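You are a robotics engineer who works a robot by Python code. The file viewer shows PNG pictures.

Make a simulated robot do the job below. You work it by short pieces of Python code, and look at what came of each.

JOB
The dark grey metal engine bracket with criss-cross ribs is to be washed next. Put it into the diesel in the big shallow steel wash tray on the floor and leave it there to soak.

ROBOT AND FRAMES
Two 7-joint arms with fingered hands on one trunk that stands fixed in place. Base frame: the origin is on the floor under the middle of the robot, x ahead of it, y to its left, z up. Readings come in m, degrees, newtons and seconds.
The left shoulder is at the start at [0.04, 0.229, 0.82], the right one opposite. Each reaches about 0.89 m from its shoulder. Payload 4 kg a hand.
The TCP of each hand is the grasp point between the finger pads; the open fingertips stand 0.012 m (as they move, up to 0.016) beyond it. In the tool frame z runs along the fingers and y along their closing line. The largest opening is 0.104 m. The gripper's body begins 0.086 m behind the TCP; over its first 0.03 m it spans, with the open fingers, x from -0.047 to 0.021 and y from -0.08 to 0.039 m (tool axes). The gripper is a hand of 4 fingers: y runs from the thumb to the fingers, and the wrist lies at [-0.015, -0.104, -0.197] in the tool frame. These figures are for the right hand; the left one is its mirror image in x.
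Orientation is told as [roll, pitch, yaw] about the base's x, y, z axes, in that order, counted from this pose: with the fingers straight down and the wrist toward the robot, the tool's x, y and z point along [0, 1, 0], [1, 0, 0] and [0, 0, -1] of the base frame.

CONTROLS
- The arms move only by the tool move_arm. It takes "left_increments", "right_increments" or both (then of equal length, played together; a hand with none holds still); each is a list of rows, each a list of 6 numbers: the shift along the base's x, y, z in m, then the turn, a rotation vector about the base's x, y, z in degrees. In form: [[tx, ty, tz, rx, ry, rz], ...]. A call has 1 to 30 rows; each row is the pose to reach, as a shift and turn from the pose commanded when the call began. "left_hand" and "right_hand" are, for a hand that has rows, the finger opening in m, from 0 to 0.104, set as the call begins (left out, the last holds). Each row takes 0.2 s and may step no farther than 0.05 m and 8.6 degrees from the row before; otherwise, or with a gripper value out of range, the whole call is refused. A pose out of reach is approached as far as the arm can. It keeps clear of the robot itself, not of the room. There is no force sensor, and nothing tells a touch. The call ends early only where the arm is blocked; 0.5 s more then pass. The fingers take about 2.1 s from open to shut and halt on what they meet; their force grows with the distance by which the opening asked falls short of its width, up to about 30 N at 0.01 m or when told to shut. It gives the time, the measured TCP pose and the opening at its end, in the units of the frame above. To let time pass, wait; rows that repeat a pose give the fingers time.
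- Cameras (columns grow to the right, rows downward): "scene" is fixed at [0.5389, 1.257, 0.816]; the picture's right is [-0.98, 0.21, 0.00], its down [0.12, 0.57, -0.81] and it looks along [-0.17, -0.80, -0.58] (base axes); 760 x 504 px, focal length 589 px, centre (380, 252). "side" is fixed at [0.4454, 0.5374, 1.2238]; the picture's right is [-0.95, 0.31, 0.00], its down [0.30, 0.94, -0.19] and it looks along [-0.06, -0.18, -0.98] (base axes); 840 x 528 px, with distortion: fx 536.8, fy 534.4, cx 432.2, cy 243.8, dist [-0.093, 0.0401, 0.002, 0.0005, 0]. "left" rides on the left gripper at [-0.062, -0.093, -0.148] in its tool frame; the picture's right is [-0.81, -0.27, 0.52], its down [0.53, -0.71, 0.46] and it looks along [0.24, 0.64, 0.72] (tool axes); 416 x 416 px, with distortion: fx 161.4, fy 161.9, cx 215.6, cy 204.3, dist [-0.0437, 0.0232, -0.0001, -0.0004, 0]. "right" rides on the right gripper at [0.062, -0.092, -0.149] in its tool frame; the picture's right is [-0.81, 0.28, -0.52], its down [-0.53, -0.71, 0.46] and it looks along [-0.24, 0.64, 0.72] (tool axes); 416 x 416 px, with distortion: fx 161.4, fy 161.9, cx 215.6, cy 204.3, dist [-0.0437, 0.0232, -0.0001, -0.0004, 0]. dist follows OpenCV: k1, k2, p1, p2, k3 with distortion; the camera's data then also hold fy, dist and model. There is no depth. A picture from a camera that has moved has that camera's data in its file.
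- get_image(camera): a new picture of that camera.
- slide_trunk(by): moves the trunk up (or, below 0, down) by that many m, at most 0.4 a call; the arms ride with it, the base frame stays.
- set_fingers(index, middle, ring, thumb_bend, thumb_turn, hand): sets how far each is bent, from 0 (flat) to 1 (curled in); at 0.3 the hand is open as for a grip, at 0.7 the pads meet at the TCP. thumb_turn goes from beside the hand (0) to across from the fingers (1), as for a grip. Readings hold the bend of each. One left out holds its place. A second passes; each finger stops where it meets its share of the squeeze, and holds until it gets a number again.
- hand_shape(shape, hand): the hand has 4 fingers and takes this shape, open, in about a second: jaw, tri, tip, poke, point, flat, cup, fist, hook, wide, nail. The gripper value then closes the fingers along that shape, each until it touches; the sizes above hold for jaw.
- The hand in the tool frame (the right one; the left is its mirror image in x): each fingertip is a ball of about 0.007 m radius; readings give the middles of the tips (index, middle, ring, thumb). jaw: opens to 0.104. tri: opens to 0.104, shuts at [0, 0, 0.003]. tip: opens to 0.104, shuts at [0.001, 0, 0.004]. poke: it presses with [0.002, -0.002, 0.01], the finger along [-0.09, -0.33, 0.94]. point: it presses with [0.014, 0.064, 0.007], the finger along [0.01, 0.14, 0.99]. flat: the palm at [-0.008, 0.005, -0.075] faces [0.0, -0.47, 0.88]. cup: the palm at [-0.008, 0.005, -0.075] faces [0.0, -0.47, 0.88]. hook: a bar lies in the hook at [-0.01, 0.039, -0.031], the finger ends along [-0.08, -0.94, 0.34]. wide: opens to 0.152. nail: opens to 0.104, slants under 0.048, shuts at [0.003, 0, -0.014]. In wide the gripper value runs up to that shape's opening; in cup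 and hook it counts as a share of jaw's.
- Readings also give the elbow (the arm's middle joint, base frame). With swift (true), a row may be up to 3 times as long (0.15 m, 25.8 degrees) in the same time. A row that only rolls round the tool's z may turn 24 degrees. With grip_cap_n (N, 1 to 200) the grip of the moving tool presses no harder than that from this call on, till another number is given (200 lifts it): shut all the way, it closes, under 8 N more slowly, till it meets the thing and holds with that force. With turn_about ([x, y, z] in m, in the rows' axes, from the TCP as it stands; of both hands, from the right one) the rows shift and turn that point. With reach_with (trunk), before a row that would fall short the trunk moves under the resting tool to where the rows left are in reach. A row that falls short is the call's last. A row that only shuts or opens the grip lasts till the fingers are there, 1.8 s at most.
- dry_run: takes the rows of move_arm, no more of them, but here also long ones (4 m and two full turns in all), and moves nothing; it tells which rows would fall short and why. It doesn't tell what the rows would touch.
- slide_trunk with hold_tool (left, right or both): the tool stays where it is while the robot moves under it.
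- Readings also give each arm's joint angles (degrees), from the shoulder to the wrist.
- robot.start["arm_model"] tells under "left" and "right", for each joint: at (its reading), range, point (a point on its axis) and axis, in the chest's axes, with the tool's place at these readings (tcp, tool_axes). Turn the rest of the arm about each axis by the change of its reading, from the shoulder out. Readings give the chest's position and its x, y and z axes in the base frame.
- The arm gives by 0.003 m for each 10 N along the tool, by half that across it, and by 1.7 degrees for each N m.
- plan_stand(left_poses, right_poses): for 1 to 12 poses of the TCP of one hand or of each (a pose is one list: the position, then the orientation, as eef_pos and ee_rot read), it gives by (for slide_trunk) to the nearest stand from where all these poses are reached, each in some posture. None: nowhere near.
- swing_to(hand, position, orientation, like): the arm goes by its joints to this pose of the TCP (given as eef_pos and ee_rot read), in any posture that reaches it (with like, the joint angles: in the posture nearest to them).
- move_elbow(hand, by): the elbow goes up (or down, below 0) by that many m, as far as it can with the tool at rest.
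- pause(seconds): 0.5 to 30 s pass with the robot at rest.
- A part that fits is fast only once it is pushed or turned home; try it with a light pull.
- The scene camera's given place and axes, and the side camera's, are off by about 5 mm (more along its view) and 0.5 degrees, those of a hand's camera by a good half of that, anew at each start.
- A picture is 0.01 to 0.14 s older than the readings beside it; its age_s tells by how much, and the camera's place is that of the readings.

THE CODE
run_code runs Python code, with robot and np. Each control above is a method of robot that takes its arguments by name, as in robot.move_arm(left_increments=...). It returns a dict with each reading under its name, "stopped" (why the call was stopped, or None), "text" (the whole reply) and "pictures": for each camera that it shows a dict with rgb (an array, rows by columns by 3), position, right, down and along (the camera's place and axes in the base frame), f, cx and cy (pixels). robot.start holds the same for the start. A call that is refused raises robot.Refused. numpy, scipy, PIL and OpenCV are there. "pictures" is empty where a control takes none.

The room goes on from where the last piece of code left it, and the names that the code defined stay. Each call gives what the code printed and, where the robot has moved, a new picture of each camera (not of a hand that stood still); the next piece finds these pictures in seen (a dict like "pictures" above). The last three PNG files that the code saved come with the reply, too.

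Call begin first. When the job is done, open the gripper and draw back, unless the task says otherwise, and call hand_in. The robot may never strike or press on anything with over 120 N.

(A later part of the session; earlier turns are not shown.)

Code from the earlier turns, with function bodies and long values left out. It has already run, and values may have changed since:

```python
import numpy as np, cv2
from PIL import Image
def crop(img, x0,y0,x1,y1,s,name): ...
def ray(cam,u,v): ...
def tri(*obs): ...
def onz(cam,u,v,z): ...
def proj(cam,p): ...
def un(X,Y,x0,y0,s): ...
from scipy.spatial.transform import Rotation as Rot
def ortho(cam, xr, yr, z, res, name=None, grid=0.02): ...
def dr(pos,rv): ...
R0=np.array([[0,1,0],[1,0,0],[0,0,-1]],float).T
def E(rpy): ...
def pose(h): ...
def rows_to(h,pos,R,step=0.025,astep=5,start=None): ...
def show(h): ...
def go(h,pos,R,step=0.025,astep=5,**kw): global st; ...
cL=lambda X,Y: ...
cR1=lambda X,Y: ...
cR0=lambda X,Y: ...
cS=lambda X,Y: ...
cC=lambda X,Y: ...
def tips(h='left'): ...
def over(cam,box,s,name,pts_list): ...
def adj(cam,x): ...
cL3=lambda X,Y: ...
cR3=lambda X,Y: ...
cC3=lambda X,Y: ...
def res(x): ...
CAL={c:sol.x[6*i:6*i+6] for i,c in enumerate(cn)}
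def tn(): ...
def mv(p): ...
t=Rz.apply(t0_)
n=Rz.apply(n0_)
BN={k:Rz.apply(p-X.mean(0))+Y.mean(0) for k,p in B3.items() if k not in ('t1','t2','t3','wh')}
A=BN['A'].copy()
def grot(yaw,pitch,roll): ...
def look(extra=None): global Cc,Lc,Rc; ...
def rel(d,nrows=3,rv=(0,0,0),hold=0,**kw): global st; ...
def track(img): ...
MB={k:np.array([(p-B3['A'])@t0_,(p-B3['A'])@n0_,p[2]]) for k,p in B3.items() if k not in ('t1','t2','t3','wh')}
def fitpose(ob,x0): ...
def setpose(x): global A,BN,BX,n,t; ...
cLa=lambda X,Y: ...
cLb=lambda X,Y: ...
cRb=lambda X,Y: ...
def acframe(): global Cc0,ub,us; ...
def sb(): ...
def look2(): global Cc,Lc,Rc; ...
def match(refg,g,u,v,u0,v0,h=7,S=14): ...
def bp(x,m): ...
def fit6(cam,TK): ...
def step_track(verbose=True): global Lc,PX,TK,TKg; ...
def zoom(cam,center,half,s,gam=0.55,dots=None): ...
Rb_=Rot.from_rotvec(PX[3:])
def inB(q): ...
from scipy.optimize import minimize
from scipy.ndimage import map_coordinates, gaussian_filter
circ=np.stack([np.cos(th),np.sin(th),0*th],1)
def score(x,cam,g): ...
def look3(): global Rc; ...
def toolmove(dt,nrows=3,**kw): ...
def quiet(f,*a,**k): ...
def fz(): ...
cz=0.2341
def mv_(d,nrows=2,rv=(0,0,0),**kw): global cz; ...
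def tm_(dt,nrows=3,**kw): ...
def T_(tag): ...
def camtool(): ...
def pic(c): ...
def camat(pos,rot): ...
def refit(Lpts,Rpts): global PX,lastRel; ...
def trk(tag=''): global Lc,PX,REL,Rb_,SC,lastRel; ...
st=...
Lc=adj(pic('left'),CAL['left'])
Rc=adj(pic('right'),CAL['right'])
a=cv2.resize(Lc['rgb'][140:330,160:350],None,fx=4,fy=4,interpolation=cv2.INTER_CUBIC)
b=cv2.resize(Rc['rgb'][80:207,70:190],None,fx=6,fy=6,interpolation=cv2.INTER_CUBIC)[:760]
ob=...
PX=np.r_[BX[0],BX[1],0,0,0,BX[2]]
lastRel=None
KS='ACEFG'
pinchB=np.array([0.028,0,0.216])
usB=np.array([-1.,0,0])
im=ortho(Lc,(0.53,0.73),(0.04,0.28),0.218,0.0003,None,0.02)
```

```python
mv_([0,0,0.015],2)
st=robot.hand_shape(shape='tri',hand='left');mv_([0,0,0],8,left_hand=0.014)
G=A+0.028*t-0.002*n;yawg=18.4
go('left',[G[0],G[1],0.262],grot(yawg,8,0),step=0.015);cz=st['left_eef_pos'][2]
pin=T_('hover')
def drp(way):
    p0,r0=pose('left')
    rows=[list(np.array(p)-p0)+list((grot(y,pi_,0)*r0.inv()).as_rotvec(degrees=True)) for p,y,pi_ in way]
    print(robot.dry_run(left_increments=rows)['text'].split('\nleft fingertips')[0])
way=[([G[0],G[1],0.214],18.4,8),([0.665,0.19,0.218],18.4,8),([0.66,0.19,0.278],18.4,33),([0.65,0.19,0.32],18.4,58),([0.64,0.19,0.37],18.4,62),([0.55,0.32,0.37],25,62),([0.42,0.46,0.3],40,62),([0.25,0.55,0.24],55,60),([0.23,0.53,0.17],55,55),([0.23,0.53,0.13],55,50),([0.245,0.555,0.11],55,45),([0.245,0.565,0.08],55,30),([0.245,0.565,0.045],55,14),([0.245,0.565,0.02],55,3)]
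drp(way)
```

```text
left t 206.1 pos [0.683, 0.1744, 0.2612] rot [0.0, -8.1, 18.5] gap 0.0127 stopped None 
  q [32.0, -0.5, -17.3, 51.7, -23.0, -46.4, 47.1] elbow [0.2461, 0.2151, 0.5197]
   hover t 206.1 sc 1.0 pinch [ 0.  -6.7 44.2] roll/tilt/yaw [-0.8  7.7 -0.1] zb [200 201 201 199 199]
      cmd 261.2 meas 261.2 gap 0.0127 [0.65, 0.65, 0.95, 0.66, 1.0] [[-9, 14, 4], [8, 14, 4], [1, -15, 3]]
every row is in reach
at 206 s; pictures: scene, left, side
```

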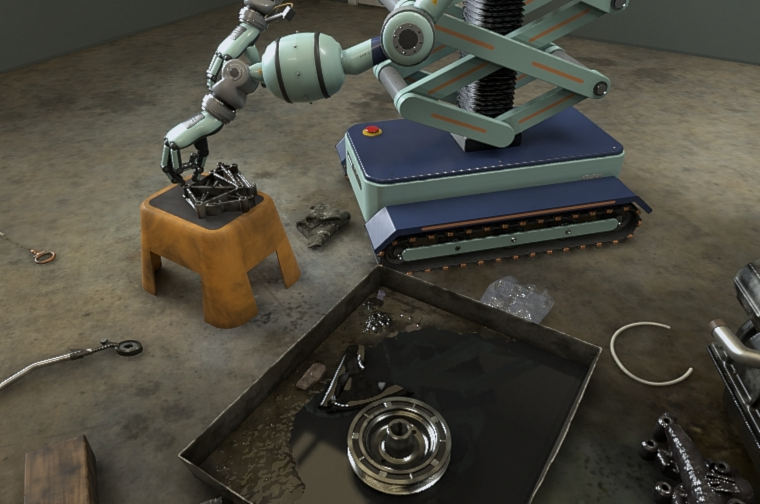

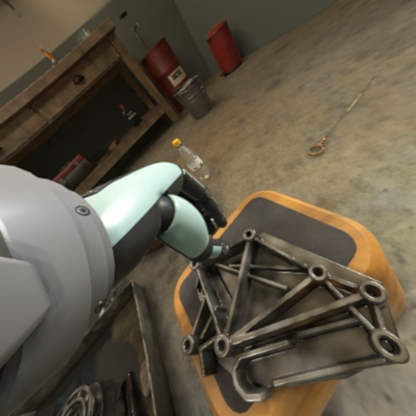

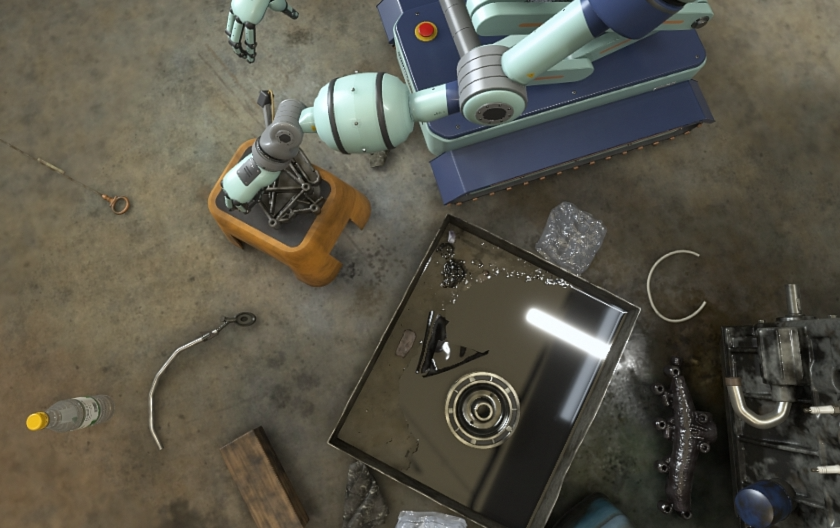

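```python
KS='ACDEFG';ringP=np.array([MB[k]+0.0063*circ for k in KS]);holeP=np.array([MB[k]+0.0018*circ for k in KS])
def score(x,cam,g):
    R_=Rot.from_rotvec(x[3:]).as_matrix();P_=np.concatenate([ringP,holeP],1).reshape(-1,3)
    W=x[:3]+(P_-[0,0,.2])@R_.T+[0,0,.2];uv=proj(cam,W)
    I=map_coordinates(g,[uv[:,1],uv[:,0]],order=1,mode='nearest').reshape(len(KS),24)
    r=I[:,:12];s=r.mean(1)-0.6*r.std(1)-I[:,12:].mean(1)
    out=(uv.reshape(len(KS),24,2).mean(1)>410).any(1)
    return np.where(out,0.51,s)
def world_to(pin,tgt):
    p,r=pose('left');return r.as_matrix()@R0@(pin-np.array(tgt))
d=world_to(pin,[0,-0.0015,0.002]);mv_([d[0],d[1],-0.022],4);pin=T_('dn')
d=world_to(pin,[0,-0.0015,0.002]);mv_([d[0],d[1],-0.012],4);pin=T_('dn')
d=world_to(pin,[0,-0.0015,0.001]);mv_(d,4);pin=T_('dn')
d=world_to(pin,[pin[0],0,0.001]);mv_(d,8,left_hand=0.0,grip_cap_n=15);st=robot.pause(seconds=0.6);pin=T_('shut')
mv_([-0.008,0.018,0],8);pin=T_('drag');p00=pin.copy()
for i in range(5):
    mv_([0,0,0.0025],2);pin=T_('up')
    if pin[2]>p00[2]+0.0045: break
def look3():
    global Rc
    Rc=adj(pic('right'),CAL['right']);l=adj(pic('left'),CAL['left'])
    a=cv2.resize(l['rgb'][176:416,166:416],None,fx=2.5,fy=2.5,interpolation=cv2.INTER_CUBIC)
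    for u,v in proj(l,[bp(PX,MB[k]) for k in KS]): cv2.circle(a,(int((u-165.5)*2.5),int((v-175.5)*2.5)),2,(0,255,0),-1)
    c=adj(pic('scene'),CAL['scene']);u,v=proj(c,st['left_eef_pos'])[0].astype(int)
    b=cv2.resize(c['rgb'][v-55:v+65,u-55:u+95],None,fx=5,fy=5,interpolation=cv2.INTER_CUBIC)
    Image.fromarray((255*(np.hstack([a,b])/255.)**0.7).astype(np.uint8)).save('a.png')
look3()
```

```text
dn t 207.2 sc 1.0 pinch [-1.8 -3.9 22. ] roll/tilt/yaw [-0.8  7.7 -0.2] zb [199 200 200 198 198]
      cmd 239.2 meas 237.9 gap 0.0127 [0.65, 0.65, 0.95, 0.66, 1.0] [[-9, 14, 4], [8, 14, 4], [1, -15, 3]]
   dn t 208.3 sc 1.0 pinch [ 0.6 -1.9 10.7] roll/tilt/yaw [-0.3  7.8 -0.2] zb [199 200 200 198 198]
      cmd 227.2 meas 225.9 gap 0.0127 [0.65, 0.65, 0.95, 0.66, 1.0] [[-9, 14, 4], [8, 14, 4], [1, -15, 3]]
   dn t 209.6 sc 1.0 pinch [-1.6 -4.6  3. ] roll/tilt/yaw [-0.5  7.7  0.4] zb [199 199 199 198 198]
      cmd 217.5 meas 218.5 gap 0.0149 [0.65, 0.65, 0.95, 0.64, 1.0] [[-9, 14, 4], [8, 14, 4], [0, -15, 3]]
   shut t 213.1 sc 1.0 pinch [-2.4  0.2  1.1] roll/tilt/yaw [-0.2  8.5  0. ] zb [198 198 199 198 198]
      cmd 214.9 meas 215.1 gap 0.0 [0.7, 0.7, 1.0, 0.69, 1.0] [[-8, 5, 4], [7, 5, 4], [-1, -4, 1]]
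   drag t 214.9 sc 1.0 pinch [-7.2  0.5  1.4] roll/tilt/yaw [-0.1  8.7 -5.3] zb [200 200 201 200 200]
      cmd 214.9 meas 217.0 gap 0.001 [0.71, 0.71, 1.0, 0.69, 1.0] [[-8, 5, 3], [9, 4, 3], [-2, -4, 1]]
   up t 215.4 sc 1.0 pinch [-7.7  0.8  1.5] roll/tilt/yaw [-0.1  8.4 -6. ] zb [198 199 199 199 199]
      cmd 217.4 meas 215.8 gap 0.001 [0.7, 0.71, 1.0, 0.69, 1.0] [[-9, 5, 4], [9, 5, 4], [-2, -4, 1]]
   up t 216.3 sc 1.0 pinch [-7.6 -0.3  3.6] roll/tilt/yaw [-0.3  8.4 -6.4] zb [199 199 200 199 199]
      cmd 219.9 meas 218.5 gap 0.0 [0.7, 0.71, 1.0, 0.71, 1.0] [[-9, 5, 4], [9, 4, 3], [-3, -5, 1]]
   up t 217.2 sc 1.0 pinch [-7.6 -0.8  6.3] roll/tilt/yaw [-0.1  8.5 -6. ] zb [198 199 199 199 199]
      cmd 222.4 meas 220.7 gap 0.0 [0.7, 0.71, 1.0, 0.71, 1.0] [[-9, 5, 4], [9, 4, 4], [-3, -5, 1]]
at 217 s; pictures: scene, left, side, a.png
```

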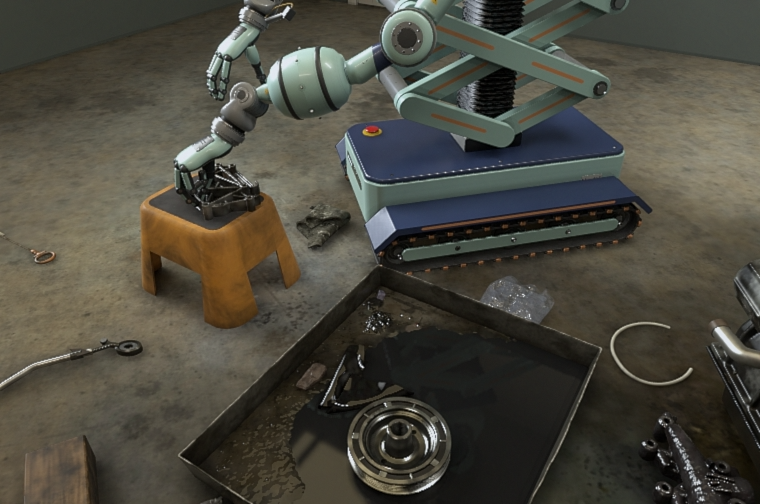

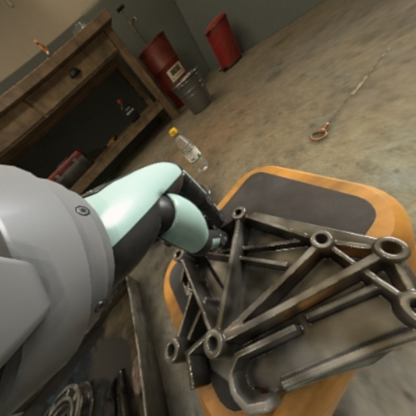

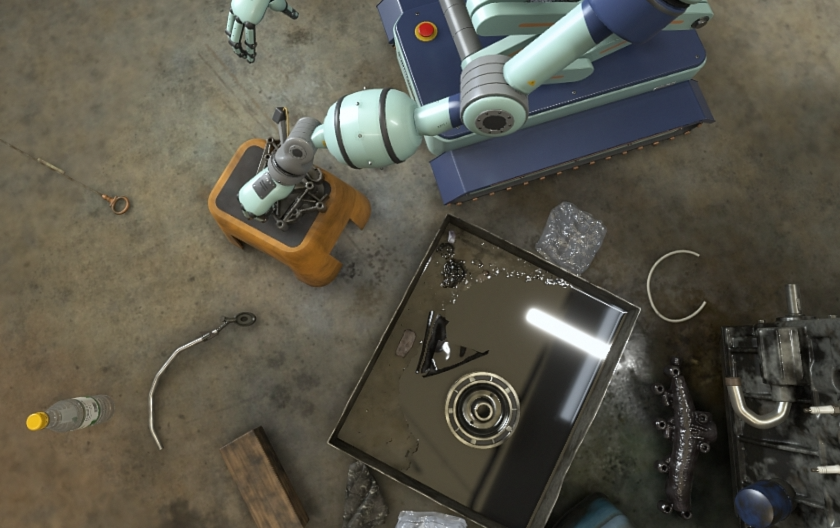

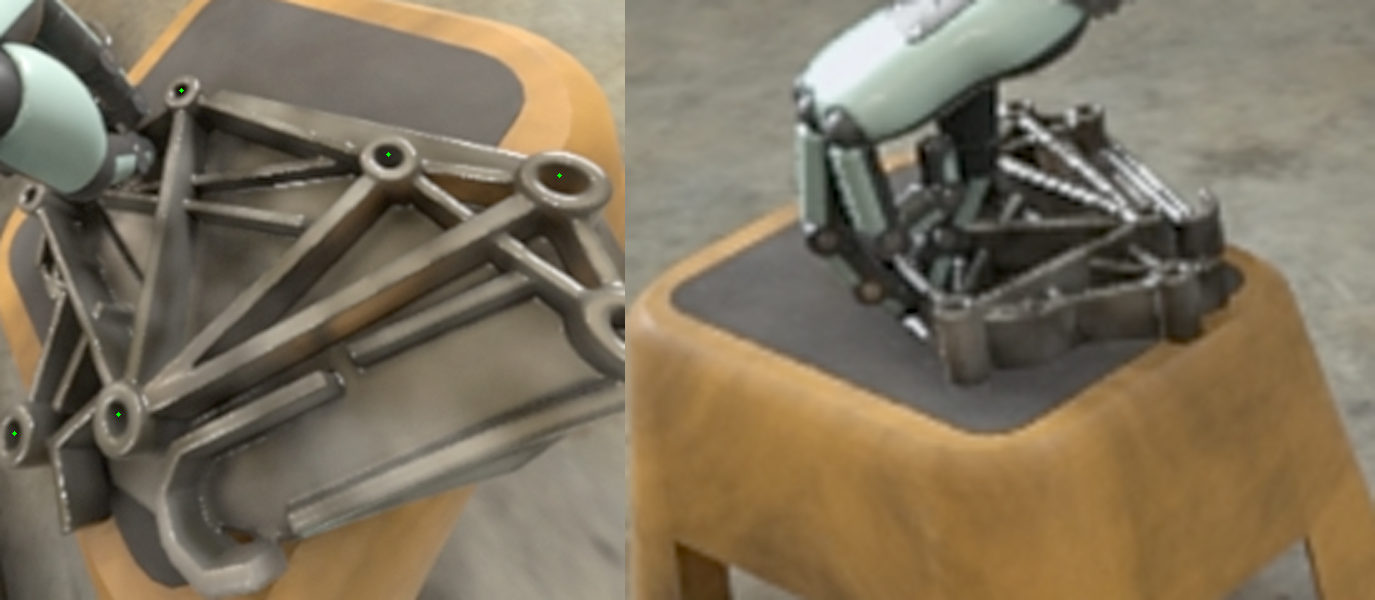

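```python
mv_([0,0,0],6,left_hand=0.012);pin=T_('open')
d=world_to(pin,[0.0,-0.0015,0.002]);mv_(d,4,rv=(0,0,4));pin=T_('seat')
d=world_to(pin,[0.0,0,0.001]);mv_(d,8,left_hand=0.0,grip_cap_n=200);st=robot.pause(seconds=1.0);pin=T_('shut');p00=pin.copy()
for i in range(6):
    mv_([0,0,0.0025],1);pin=T_('up')
    if pin[2]>p00[2]+0.0055: break
look3()
```

```text
open t 219.7 sc 1.0 pinch [-4.6 -5.4  6. ] roll/tilt/yaw [-0.1  8.2 -7.9] zb [199 199 199 199 199]
      cmd 222.4 meas 221.3 gap 0.0109 [0.65, 0.65, 0.95, 0.66, 1.0] [[-9, 14, 5], [9, 13, 4], [0, -16, 4]]
   seat t 221.0 sc 1.0 pinch [-0.1 -2.5  3.4] roll/tilt/yaw [-0.3  8.2 -3.9] zb [199 199 200 199 199]
      cmd 217.9 meas 218.7 gap 0.012 [0.65, 0.65, 0.95, 0.65, 1.0] [[-9, 14, 5], [9, 13, 4], [2, -13, 3]]
   shut t 224.4 sc 0.9 pinch [0.4 0.2 2.3] roll/tilt/yaw [-0.2  8.9 -3.1] zb [198 198 199 199 199]
      cmd 215.2 meas 216.6 gap 0.0 [0.7, 0.71, 1.0, 0.71, 1.0] [[-8, 5, 3], [10, 5, 3], [0, -3, 1]]
   up t 224.9 sc 1.0 pinch [ 0.5 -0.2  2.6] roll/tilt/yaw [-0.2  8.5 -3.1] zb [198 199 199 199 199]
      cmd 217.7 meas 217.1 gap 0.0 [0.71, 0.71, 1.0, 0.71, 1.0] [[-8, 4, 4], [10, 5, 3], [0, -3, 1]]
   up t 225.5 sc 1.0 pinch [-0.8 -0.1  4. ] roll/tilt/yaw [ 0.1  8.6 -2.1] zb [199 199 199 199 199]
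      cmd 220.2 meas 218.5 gap 0.0 [0.7, 0.71, 1.0, 0.71, 1.0] [[-10, 5, 4], [8, 5, 4], [-1, -3, 1]]
   up t 225.9 sc 1.0 pinch [-1.   0.4  5. ] roll/tilt/yaw [-0.4  8.2  0.3] zb [198 199 199 197 198]
      cmd 222.7 meas 218.9 gap 0.0 [0.7, 0.7, 1.0, 0.72, 1.0] [[-10, 4, 3], [8, 6, 4], [-1, -2, 1]]
   up t 226.4 sc 1.0 pinch [-1.   0.4  5.1] roll/tilt/yaw [-0.7  7.1  1.1] zb [200 202 200 198 197]
      cmd 225.2 meas 221.8 gap 0.0 [0.7, 0.7, 1.0, 0.72, 1.0] [[-10, 4, 3], [8, 6, 4], [-1, -2, 1]]
   up t 227.2 sc 1.0 pinch [-1.   0.2  4.9] roll/tilt/yaw [-0.6  4.9  3.2] zb [206 207 203 200 198]
      cmd 227.7 meas 227.0 gap 0.0 [0.7, 0.7, 1.0, 0.72, 1.0] [[-10, 4, 3], [8, 6, 4], [0, -2, 1]]
   up t 227.9 sc 1.0 pinch [-0.6  0.1  4.8] roll/tilt/yaw [-0.8  4.2  3.5] zb [209 210 205 201 200]
      cmd 230.2 meas 230.2 gap 0.0 [0.7, 0.7, 1.0, 0.72, 1.0] [[-8, 4, 4], [8, 6, 4], [0, -2, 1]]
at 228 s; pictures: scene, left, side, a.png
```

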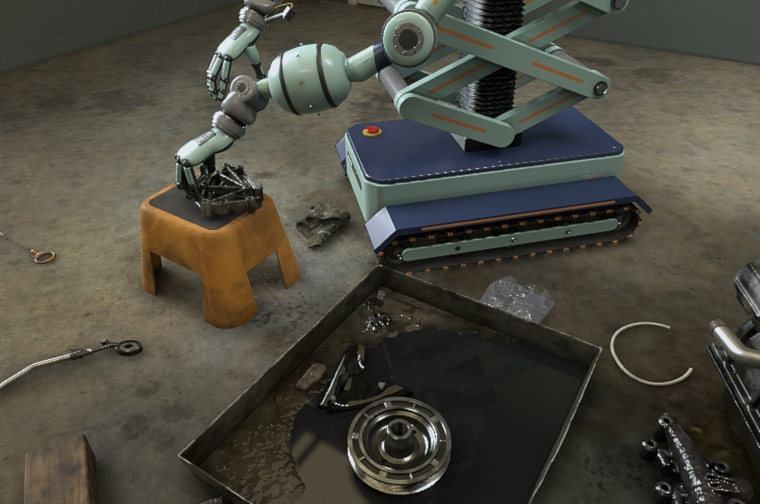

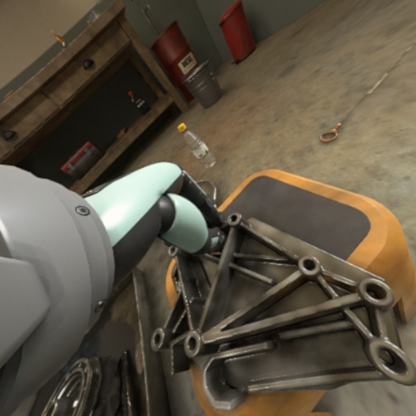

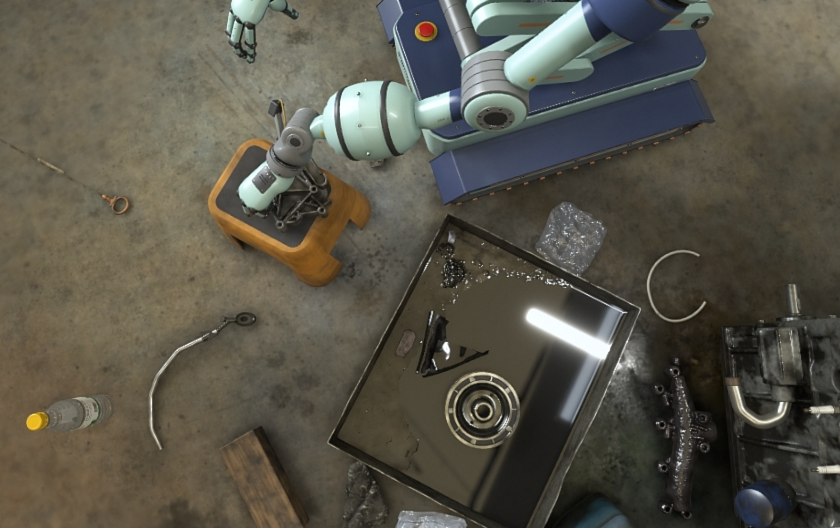

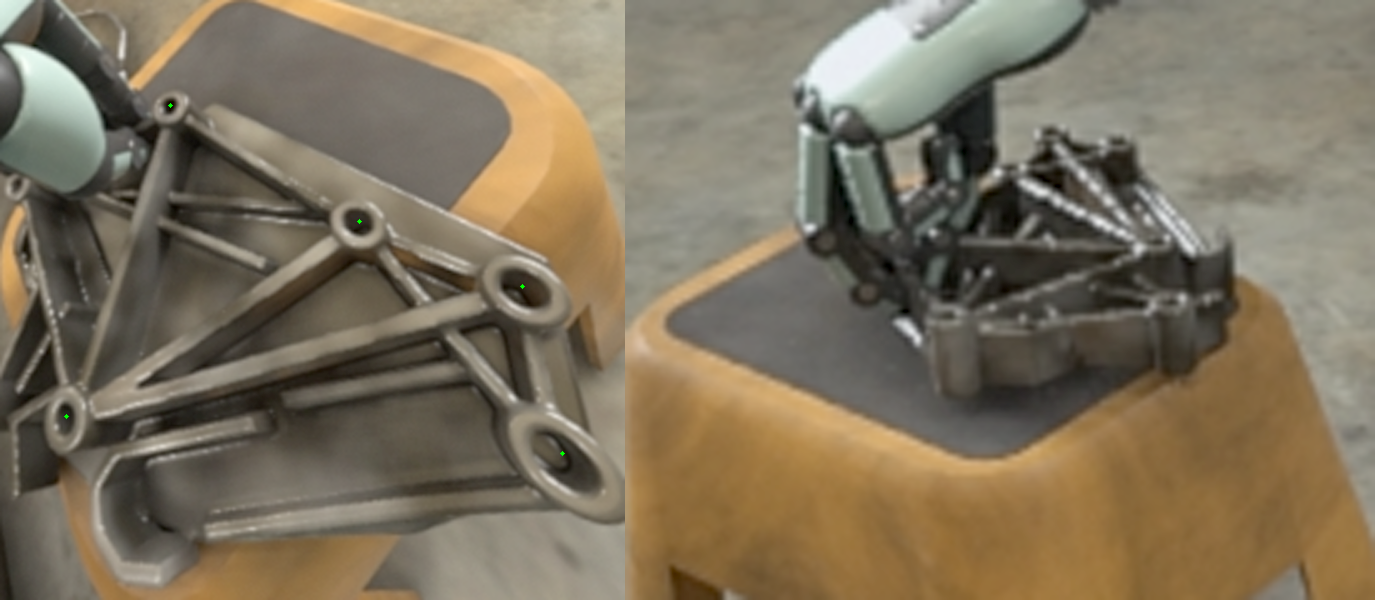

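```python
def state():
    p,r=pose('left');M=r.as_matrix()@R0;x=M[:,0];psi=np.degrees(np.arctan2(-x[0],x[1]))
    f=np.array([np.cos(np.radians(psi)),np.sin(np.radians(psi)),0]);pitch=np.degrees(np.arctan2(M[:,2]@f,-M[2,2]))
    up=Rot.from_rotvec(PX[3:]).apply([0,0,1]);tilt=np.degrees(np.arctan2(-up@f,up[2]))
    return psi,pitch,tilt,f
lowpts=np.array([[-0.055,0.127,0.2],[0.05,0.127,0.2],[-0.079,0.085,0.2],[0.1,0.11,0.2],[-0.055,0.127,0.225],[0.05,0.127,0.223]])
def T2(tag):
    pin=trk(tag);psi,pitch,tilt,f=state();L=np.array([bp(PX,m) for m in lowpts])
    print('      tcp',st['left_eef_pos'],'yaw %.0f pitch %.0f tilt %.0f'%(psi,pitch,tilt),'low edge',np.round(L[:2],3).tolist(),'zmin %.3f'%L[:,2].min(),np.round(1000*np.array(st['left_fingertips'])[[0,1,3]]).astype(int).tolist());return pin
def pitchmove(d,dp,dyaw=0,nrows=2,**kw):
    psi,pitch,tilt,f=state();R_=Rot.from_euler('z',dyaw,degrees=True)*Rot.from_rotvec(-dp*np.array([-f[1],f[0],0]),degrees=True)
    mv_(d,nrows,rv=R_.as_rotvec(degrees=True),**kw)
for i in range(6):
    pitchmove([0.003 if i<4 else 0,0,0.0105],5);pin=T2('tip up')
    if pin[2]>0.009 or abs(REL[2])>15 or np.sort(SC)[1]<0.5: break
look3()
```

```text
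tip up t 228.5 sc 1.0 pinch [-0.4  0.2  4.8] roll/tilt/yaw [-0.1  3.5  5.7] zb [219 220 207 203 199]
      tcp [0.6731, 0.1843, 0.2393] yaw 22 pitch 13 tilt 9 low edge [[0.581, 0.07, 0.197], [0.55, 0.171, 0.199]] zmin 0.197 [[-9, 4, 4], [8, 6, 4], [1, -2, 1]]
   tip up t 229.4 sc 1.0 pinch [0.3 0.3 4.4] roll/tilt/yaw [0.3 3.1 5.2] zb [230 231 211 206 200]
      tcp [0.6752, 0.185, 0.25] yaw 22 pitch 18 tilt 15 low edge [[0.587, 0.072, 0.197], [0.556, 0.172, 0.199]] zmin 0.197 [[-7, 4, 4], [8, 6, 4], [1, -2, 1]]
   tip up t 230.4 sc 1.0 pinch [0.4 0.4 4.9] roll/tilt/yaw [0.6 3.1 5. ] zb [240 242 215 208 200]
      tcp [0.6788, 0.1833, 0.26] yaw 22 pitch 23 tilt 20 low edge [[0.596, 0.072, 0.196], [0.565, 0.173, 0.198]] zmin 0.196 [[-7, 4, 4], [8, 6, 4], [1, -2, 1]]
   tip up t 231.2 sc 1.1 pinch [0.1 0.4 4.8] roll/tilt/yaw [0.3 2.7 5. ] zb [253 256 223 212 202]
      tcp [0.6824, 0.1839, 0.2727] yaw 22 pitch 28 tilt 25 low edge [[0.606, 0.076, 0.197], [0.574, 0.176, 0.201]] zmin 0.197 [[-8, 3, 4], [8, 6, 4], [1, -2, 1]]
   tip up t 232.1 sc 1.1 pinch [0.  0.4 5.4] roll/tilt/yaw [-1.   2.5  1.1] zb [263 265 224 215 203]
      tcp [0.6805, 0.184, 0.2816] yaw 22 pitch 33 tilt 31 low edge [[0.62, 0.072, 0.197], [0.581, 0.17, 0.199]] zmin 0.197 [[-8, 3, 4], [8, 6, 4], [-1, -4, 1]]
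   tip up t 232.9 sc 1.1 pinch [-0.1  0.3  5.2] roll/tilt/yaw [-0.9  0.4  1.2] zb [275 277 228 218 203]
      tcp [0.6807, 0.183, 0.2924] yaw 22 pitch 38 tilt 38 low edge [[0.63, 0.075, 0.196], [0.591, 0.173, 0.199]] zmin 0.196 [[-8, 3, 4], [8, 6, 4], [-1, -4, 1]]
at 233 s; pictures: scene, left, side, a.png
```

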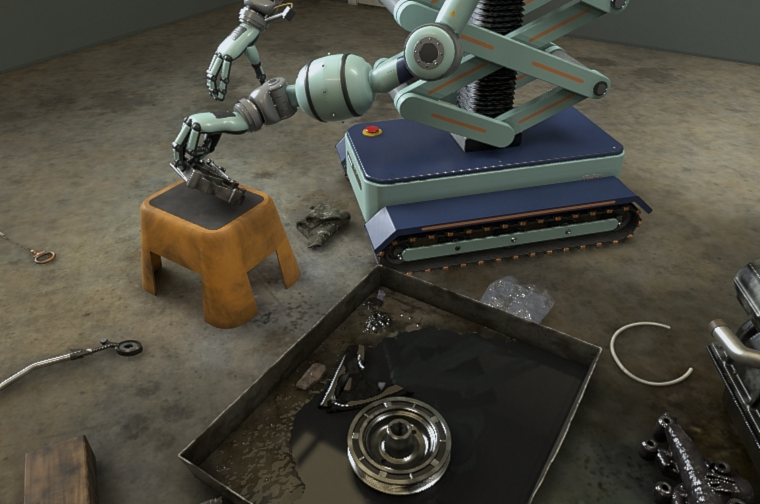

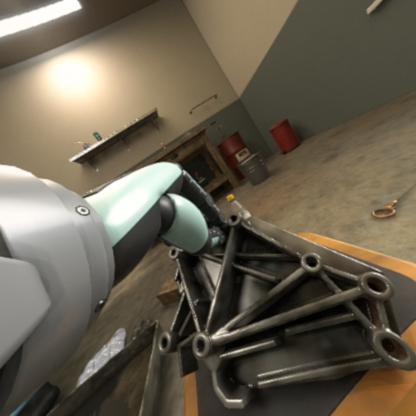

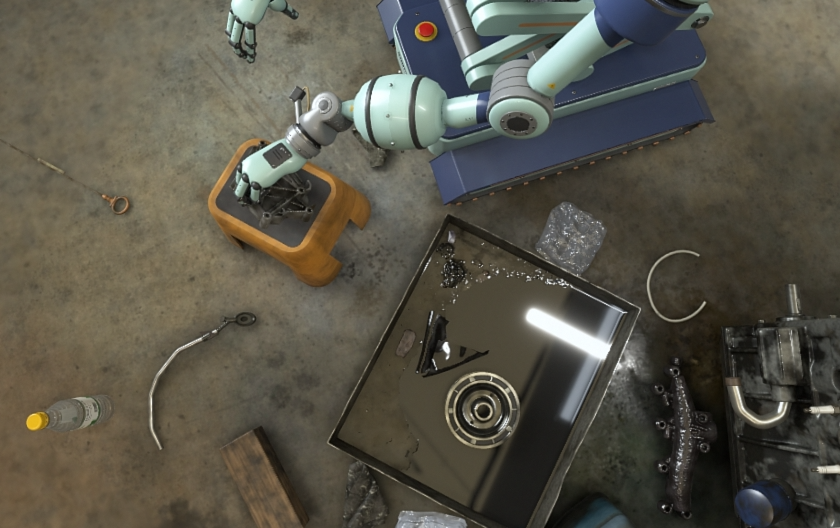

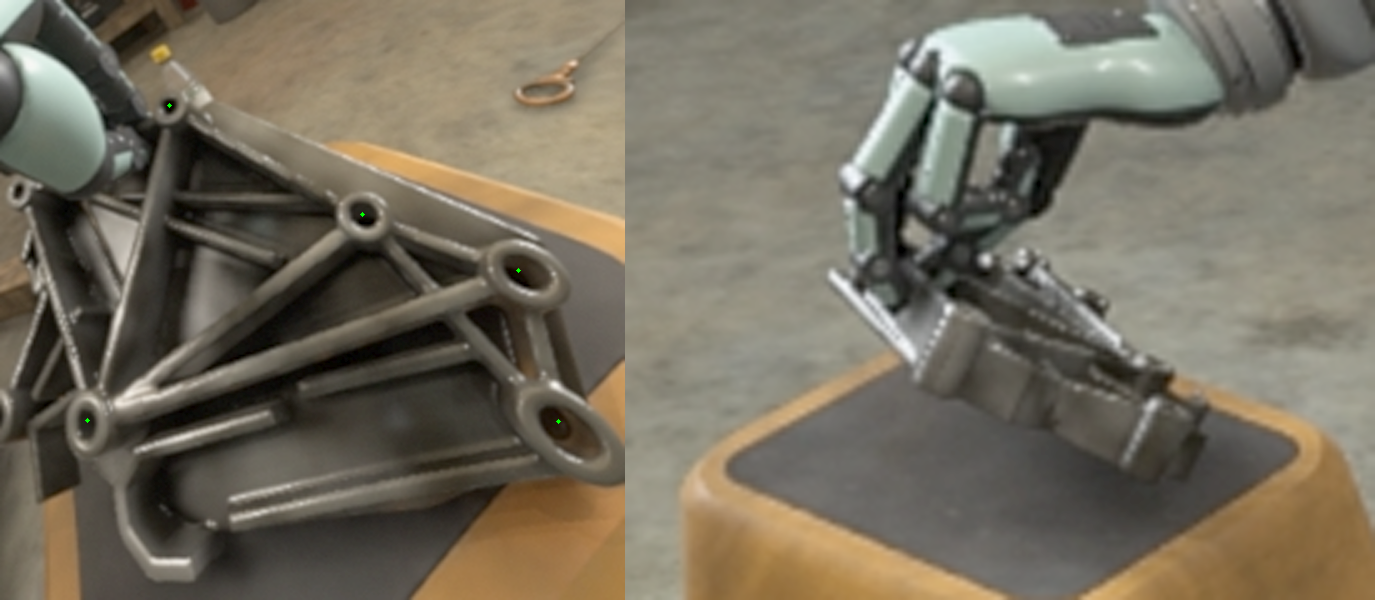

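```python
for dz,dp in ((0.009,6),(0.008,6),(0.007,6),(0.006,5),(0.004,4),(0.003,0),(0.003,0),(0.003,0)):
    pitchmove([-0.003 if dp else 0,-0.001 if dp else 0,dz],dp);pin=T2('tip up')
    if pin[2]>0.009 or abs(REL[2])>15 or np.sort(SC)[1]<0.5: break
look3()
```

```text
tip up t 233.6 sc 1.1 pinch [-0.   0.4  5.5] roll/tilt/yaw [-1.   1.3  1.2] zb [285 287 233 222 205]
      tcp [0.6797, 0.1834, 0.3013] yaw 22 pitch 44 tilt 43 low edge [[0.638, 0.079, 0.198], [0.598, 0.176, 0.2]] zmin 0.198 [[-8, 3, 4], [8, 6, 4], [-1, -4, 1]]
   tip up t 234.4 sc 1.2 pinch [-0.1  0.3  5.1] roll/tilt/yaw [-1.1  1.   1.5] zb [295 297 237 224 205]
      tcp [0.6771, 0.1823, 0.3091] yaw 22 pitch 50 tilt 49 low edge [[0.645, 0.083, 0.197], [0.606, 0.18, 0.2]] zmin 0.197 [[-8, 3, 4], [8, 6, 4], [-1, -4, 1]]
   tip up t 235.3 sc 1.1 pinch [0.9 0.3 5.9] roll/tilt/yaw [-2.8  2.2  1.5] zb [301 304 240 225 205]
      tcp [0.6716, 0.1808, 0.3145] yaw 22 pitch 56 tilt 54 low edge [[0.651, 0.087, 0.196], [0.609, 0.183, 0.2]] zmin 0.196 [[-10, 5, 4], [8, 6, 4], [1, -3, 2]]
   tip up t 236.1 sc 1.0 pinch [1.1 0.2 5.6] roll/tilt/yaw [-3.   2.4  1.7] zb [310 314 247 229 208]
      tcp [0.6698, 0.18, 0.3224] yaw 22 pitch 61 tilt 58 low edge [[0.657, 0.091, 0.199], [0.614, 0.187, 0.205]] zmin 0.199 [[-5, 6, 4], [9, 5, 4], [1, -3, 2]]
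   tip up t 237.0 sc 1.0 pinch [1.2 0.2 5.6] roll/tilt/yaw [-2.9  3.3  2.2] zb [316 320 250 232 211]
      tcp [0.6677, 0.1802, 0.3267] yaw 22 pitch 65 tilt 62 low edge [[0.661, 0.094, 0.201], [0.619, 0.19, 0.206]] zmin 0.201 [[-5, 6, 4], [9, 5, 4], [1, -3, 2]]
   tip up t 237.7 sc 1.0 pinch [1.1 0.2 5.4] roll/tilt/yaw [-2.9  3.   2.1] zb [318 322 252 235 213]
      tcp [0.6665, 0.1792, 0.3293] yaw 22 pitch 65 tilt 62 low edge [[0.66, 0.093, 0.204], [0.618, 0.189, 0.209]] zmin 0.204 [[-6, 4, 3], [9, 5, 4], [1, -3, 2]]
   tip up t 239.3 sc 1.0 pinch [2.7 0.6 6.7] roll/tilt/yaw [-6.6  7.2  3. ] zb [320 327 261 237 217]
      tcp [0.667, 0.1789, 0.3328] yaw 22 pitch 65 tilt 58 low edge [[0.656, 0.095, 0.207], [0.609, 0.188, 0.217]] zmin 0.207 [[-10, 6, 5], [10, 6, 4], [3, -2, 0]]
   tip up t 240.2 sc 1.0 pinch [2.1 0.4 6.8] roll/tilt/yaw [-6.5  7.3  2.8] zb [322 329 263 240 220]
      tcp [0.6652, 0.18, 0.3354] yaw 22 pitch 65 tilt 58 low edge [[0.655, 0.095, 0.21], [0.608, 0.188, 0.219]] zmin 0.210 [[-11, 5, 4], [9, 6, 4], [2, -2, 1]]
at 240 s; pictures: scene, left, side, a.png
```

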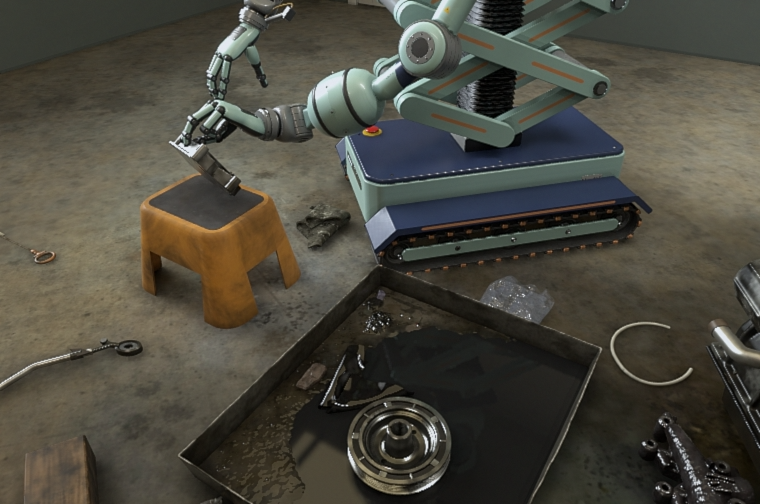

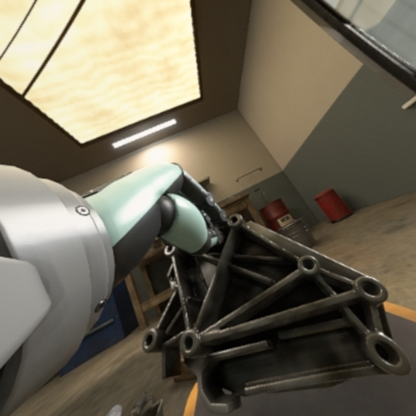

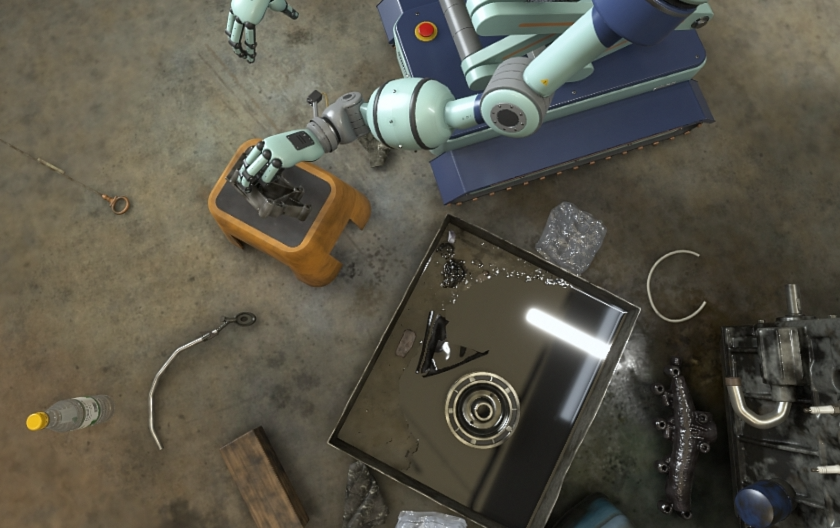

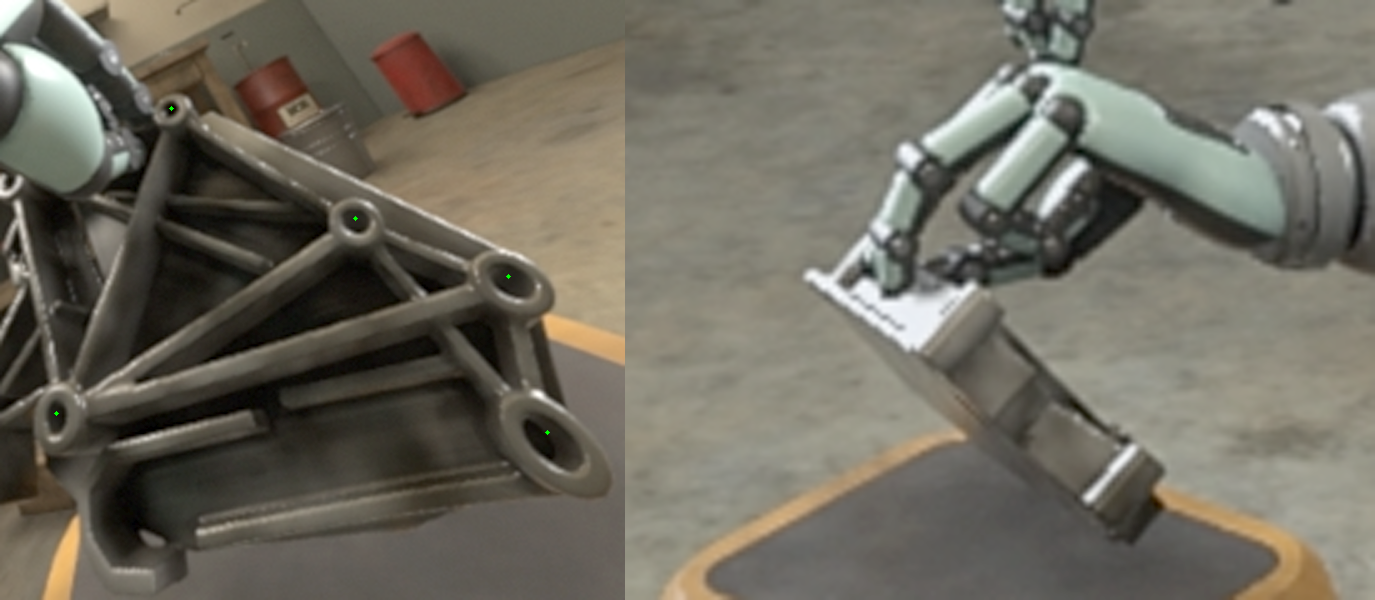

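```python
ok=lambda: not (pin[2]>0.0095 or abs(REL[2])>15 or abs(REL[0])>18 or np.sort(SC)[1]<0.5)
for i in range(3):
    pitchmove([-0.003,0,0.001],5);pin=T2('steeper')
    if not ok(): break
else:
    for i in range(5):
        st=robot.pause(seconds=1.5);pin=T2('wait')
        if not ok(): break
look3()
```

```text
steeper t 241.3 sc 1.0 pinch [-1.4 -0.3  7.8] roll/tilt/yaw [-6.8  7.7  2.8] zb [324 330 261 238 217]
      tcp [0.6629, 0.1799, 0.3364] yaw 22 pitch 70 tilt 62 low edge [[0.664, 0.096, 0.207], [0.616, 0.189, 0.216]] zmin 0.207 [[-10, 5, 4], [8, 6, 4], [-2, -2, 1]]
   steeper t 244.0 sc 1.1 pinch [ 0.9 -0.5  7.4] roll/tilt/yaw [-8.8  9.4 -0.2] zb [329 331 258 243 221]
      tcp [0.6604, 0.179, 0.3381] yaw 23 pitch 76 tilt 66 low edge [[0.677, 0.096, 0.21], [0.623, 0.186, 0.214]] zmin 0.210 [[-4, 7, 6], [8, 5, 3], [1, -3, 0]]
   steeper t 245.3 sc 0.9 pinch [ 3.2 -0.5  6.5] roll/tilt/yaw [-9.6  5.  11.2] zb [326 344 274 228 208]
      tcp [0.6599, 0.1802, 0.3389] yaw 23 pitch 76 tilt 71 low edge [[0.666, 0.125, 0.197], [0.617, 0.215, 0.219]] zmin 0.197 [[-8, 4, 4], [9, 5, 4], [4, -2, 1]]
   wait t 246.8 sc 0.8 pinch [ 2.2 -0.6  7.5] roll/tilt/yaw [-10.2   7.8   7.5] zb [328 341 271 234 213]
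      tcp [0.6595, 0.1801, 0.3406] yaw 23 pitch 76 tilt 68 low edge [[0.668, 0.115, 0.203], [0.617, 0.205, 0.22]] zmin 0.203 [[-11, 5, 4], [10, 6, 4], [2, -3, 2]]
   wait t 248.3 sc 0.9 pinch [ 1.  -0.7  8. ] roll/tilt/yaw [-10.9   7.2   5.8] zb [328 340 268 235 214]
      tcp [0.6595, 0.1801, 0.3405] yaw 23 pitch 76 tilt 69 low edge [[0.674, 0.112, 0.203], [0.62, 0.201, 0.218]] zmin 0.203 [[-11, 5, 5], [10, 5, 4], [0, -3, 2]]
   wait t 249.8 sc 0.9 pinch [ 0.7 -0.8  8.1] roll/tilt/yaw [-9.8  7.6  5.4] zb [328 339 267 236 214]
      tcp [0.6594, 0.1804, 0.3402] yaw 23 pitch 76 tilt 68 low edge [[0.673, 0.11, 0.204], [0.62, 0.2, 0.217]] zmin 0.204 [[-10, 6, 4], [10, 5, 4], [0, -3, 2]]
   wait t 251.3 sc 1.0 pinch [ 0.7 -0.7  8.3] roll/tilt/yaw [-12.3   6.9   1.6] zb [330 336 262 240 217]
      tcp [0.6594, 0.1803, 0.3401] yaw 23 pitch 76 tilt 69 low edge [[0.683, 0.107, 0.207], [0.624, 0.193, 0.215]] zmin 0.207 [[-8, 6, 5], [10, 5, 3], [-1, -3, 1]]
   wait t 252.8 sc 1.1 pinch [ 0.6 -1.   8.5] roll/tilt/yaw [-12.1   7.4  -1. ] zb [330 333 258 244 221]
      tcp [0.6599, 0.1798, 0.3401] yaw 23 pitch 76 tilt 68 low edge [[0.687, 0.1, 0.211], [0.627, 0.187, 0.214]] zmin 0.211 [[-8, 7, 5], [12, 4, 4], [-2, -4, 2]]
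at 253 s; pictures: scene, left, side, a.png
```

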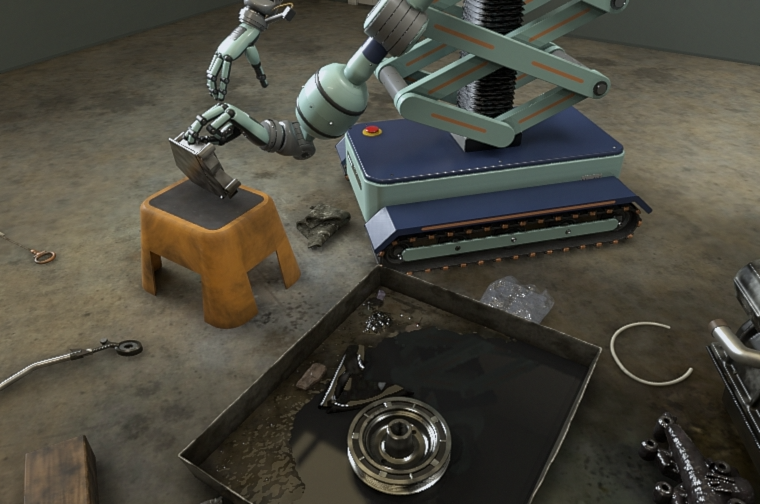

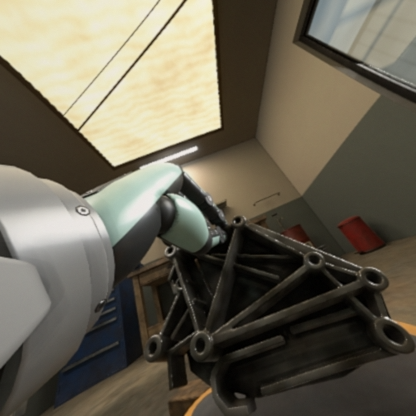

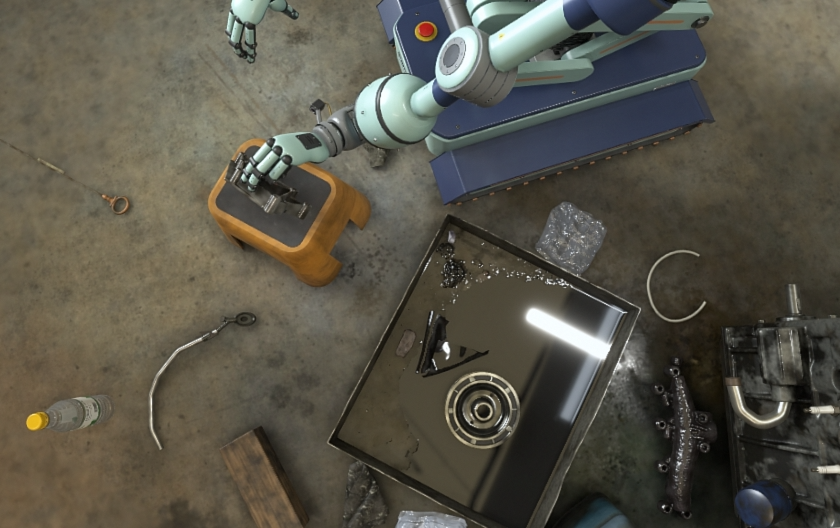

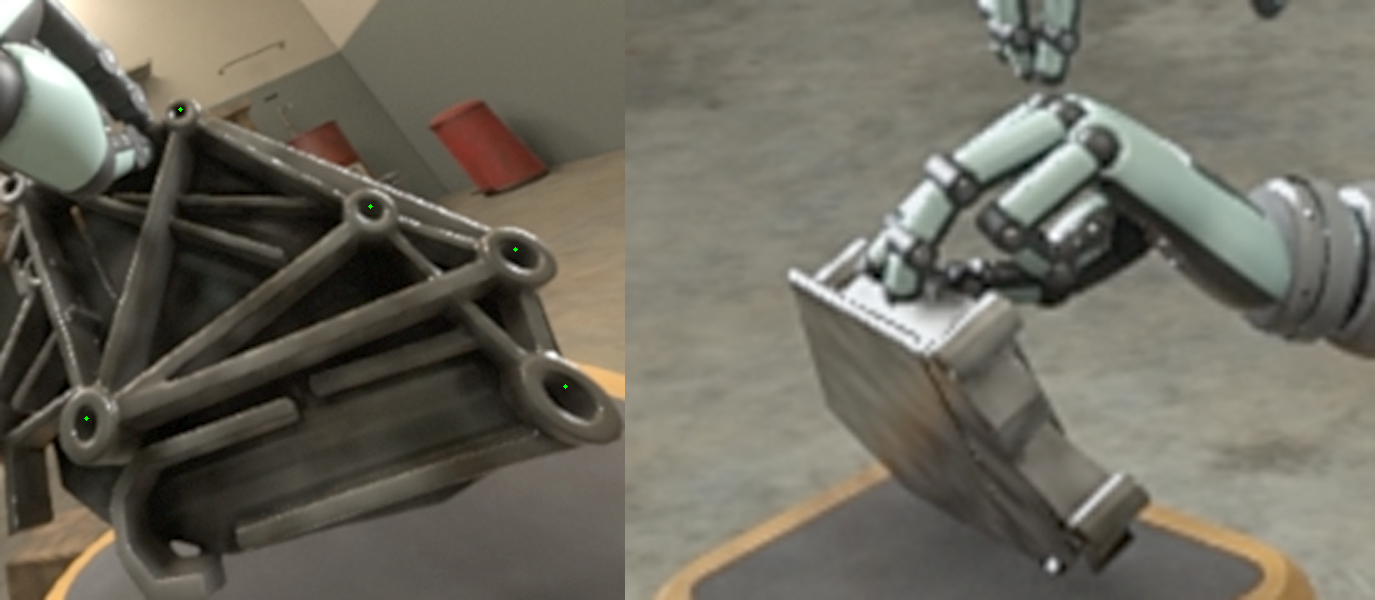

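```python
psi,pitch,tilt,f=state()
mv_(-0.03*f+[0,0.005,-0.006],4);pin=T2('back');show('left')
mv_([0,0,-0.005],2);pin=T2('down');show('left')
look3()
```

```text
back t 254.2 sc 0.9 pinch [ 0.9 -1.   8.7] roll/tilt/yaw [-11.9   7.5   0.8] zb [323 328 255 234 212]
      tcp [0.6305, 0.1762, 0.3336] yaw 23 pitch 75 tilt 68 low edge [[0.653, 0.1, 0.202], [0.594, 0.187, 0.208]] zmin 0.202 [[-8, 6, 4], [10, 5, 5], [-1, -3, 1]]
left t 254.2 pos [0.6305, 0.1762, 0.3336] rot [-0.2, -75.4, 22.8] gap 0.0 stopped None 
  q [42.5, 5.1, -109.1, 35.8, -47.5, -95.7, 142.5] elbow [0.2654, 0.2309, 0.5367]
   down t 254.9 sc 1.0 pinch [ 0.6 -0.7  8.6] roll/tilt/yaw [-9.7  7.5  2. ] zb [319 325 252 230 208]
      tcp [0.6297, 0.1743, 0.3298] yaw 23 pitch 75 tilt 68 low edge [[0.648, 0.098, 0.198], [0.593, 0.187, 0.205]] zmin 0.198 [[-10, 6, 5], [9, 3, 5], [0, -3, 1]]
left t 254.9 pos [0.6297, 0.1743, 0.3298] rot [-0.7, -75.4, 23.3] gap 0.0 stopped None 
  q [41.9, 4.0, -108.9, 33.5, -47.6, -95.1, 143.5] elbow [0.2622, 0.2224, 0.5303]
at 255 s; pictures: scene, left, side, a.png
```

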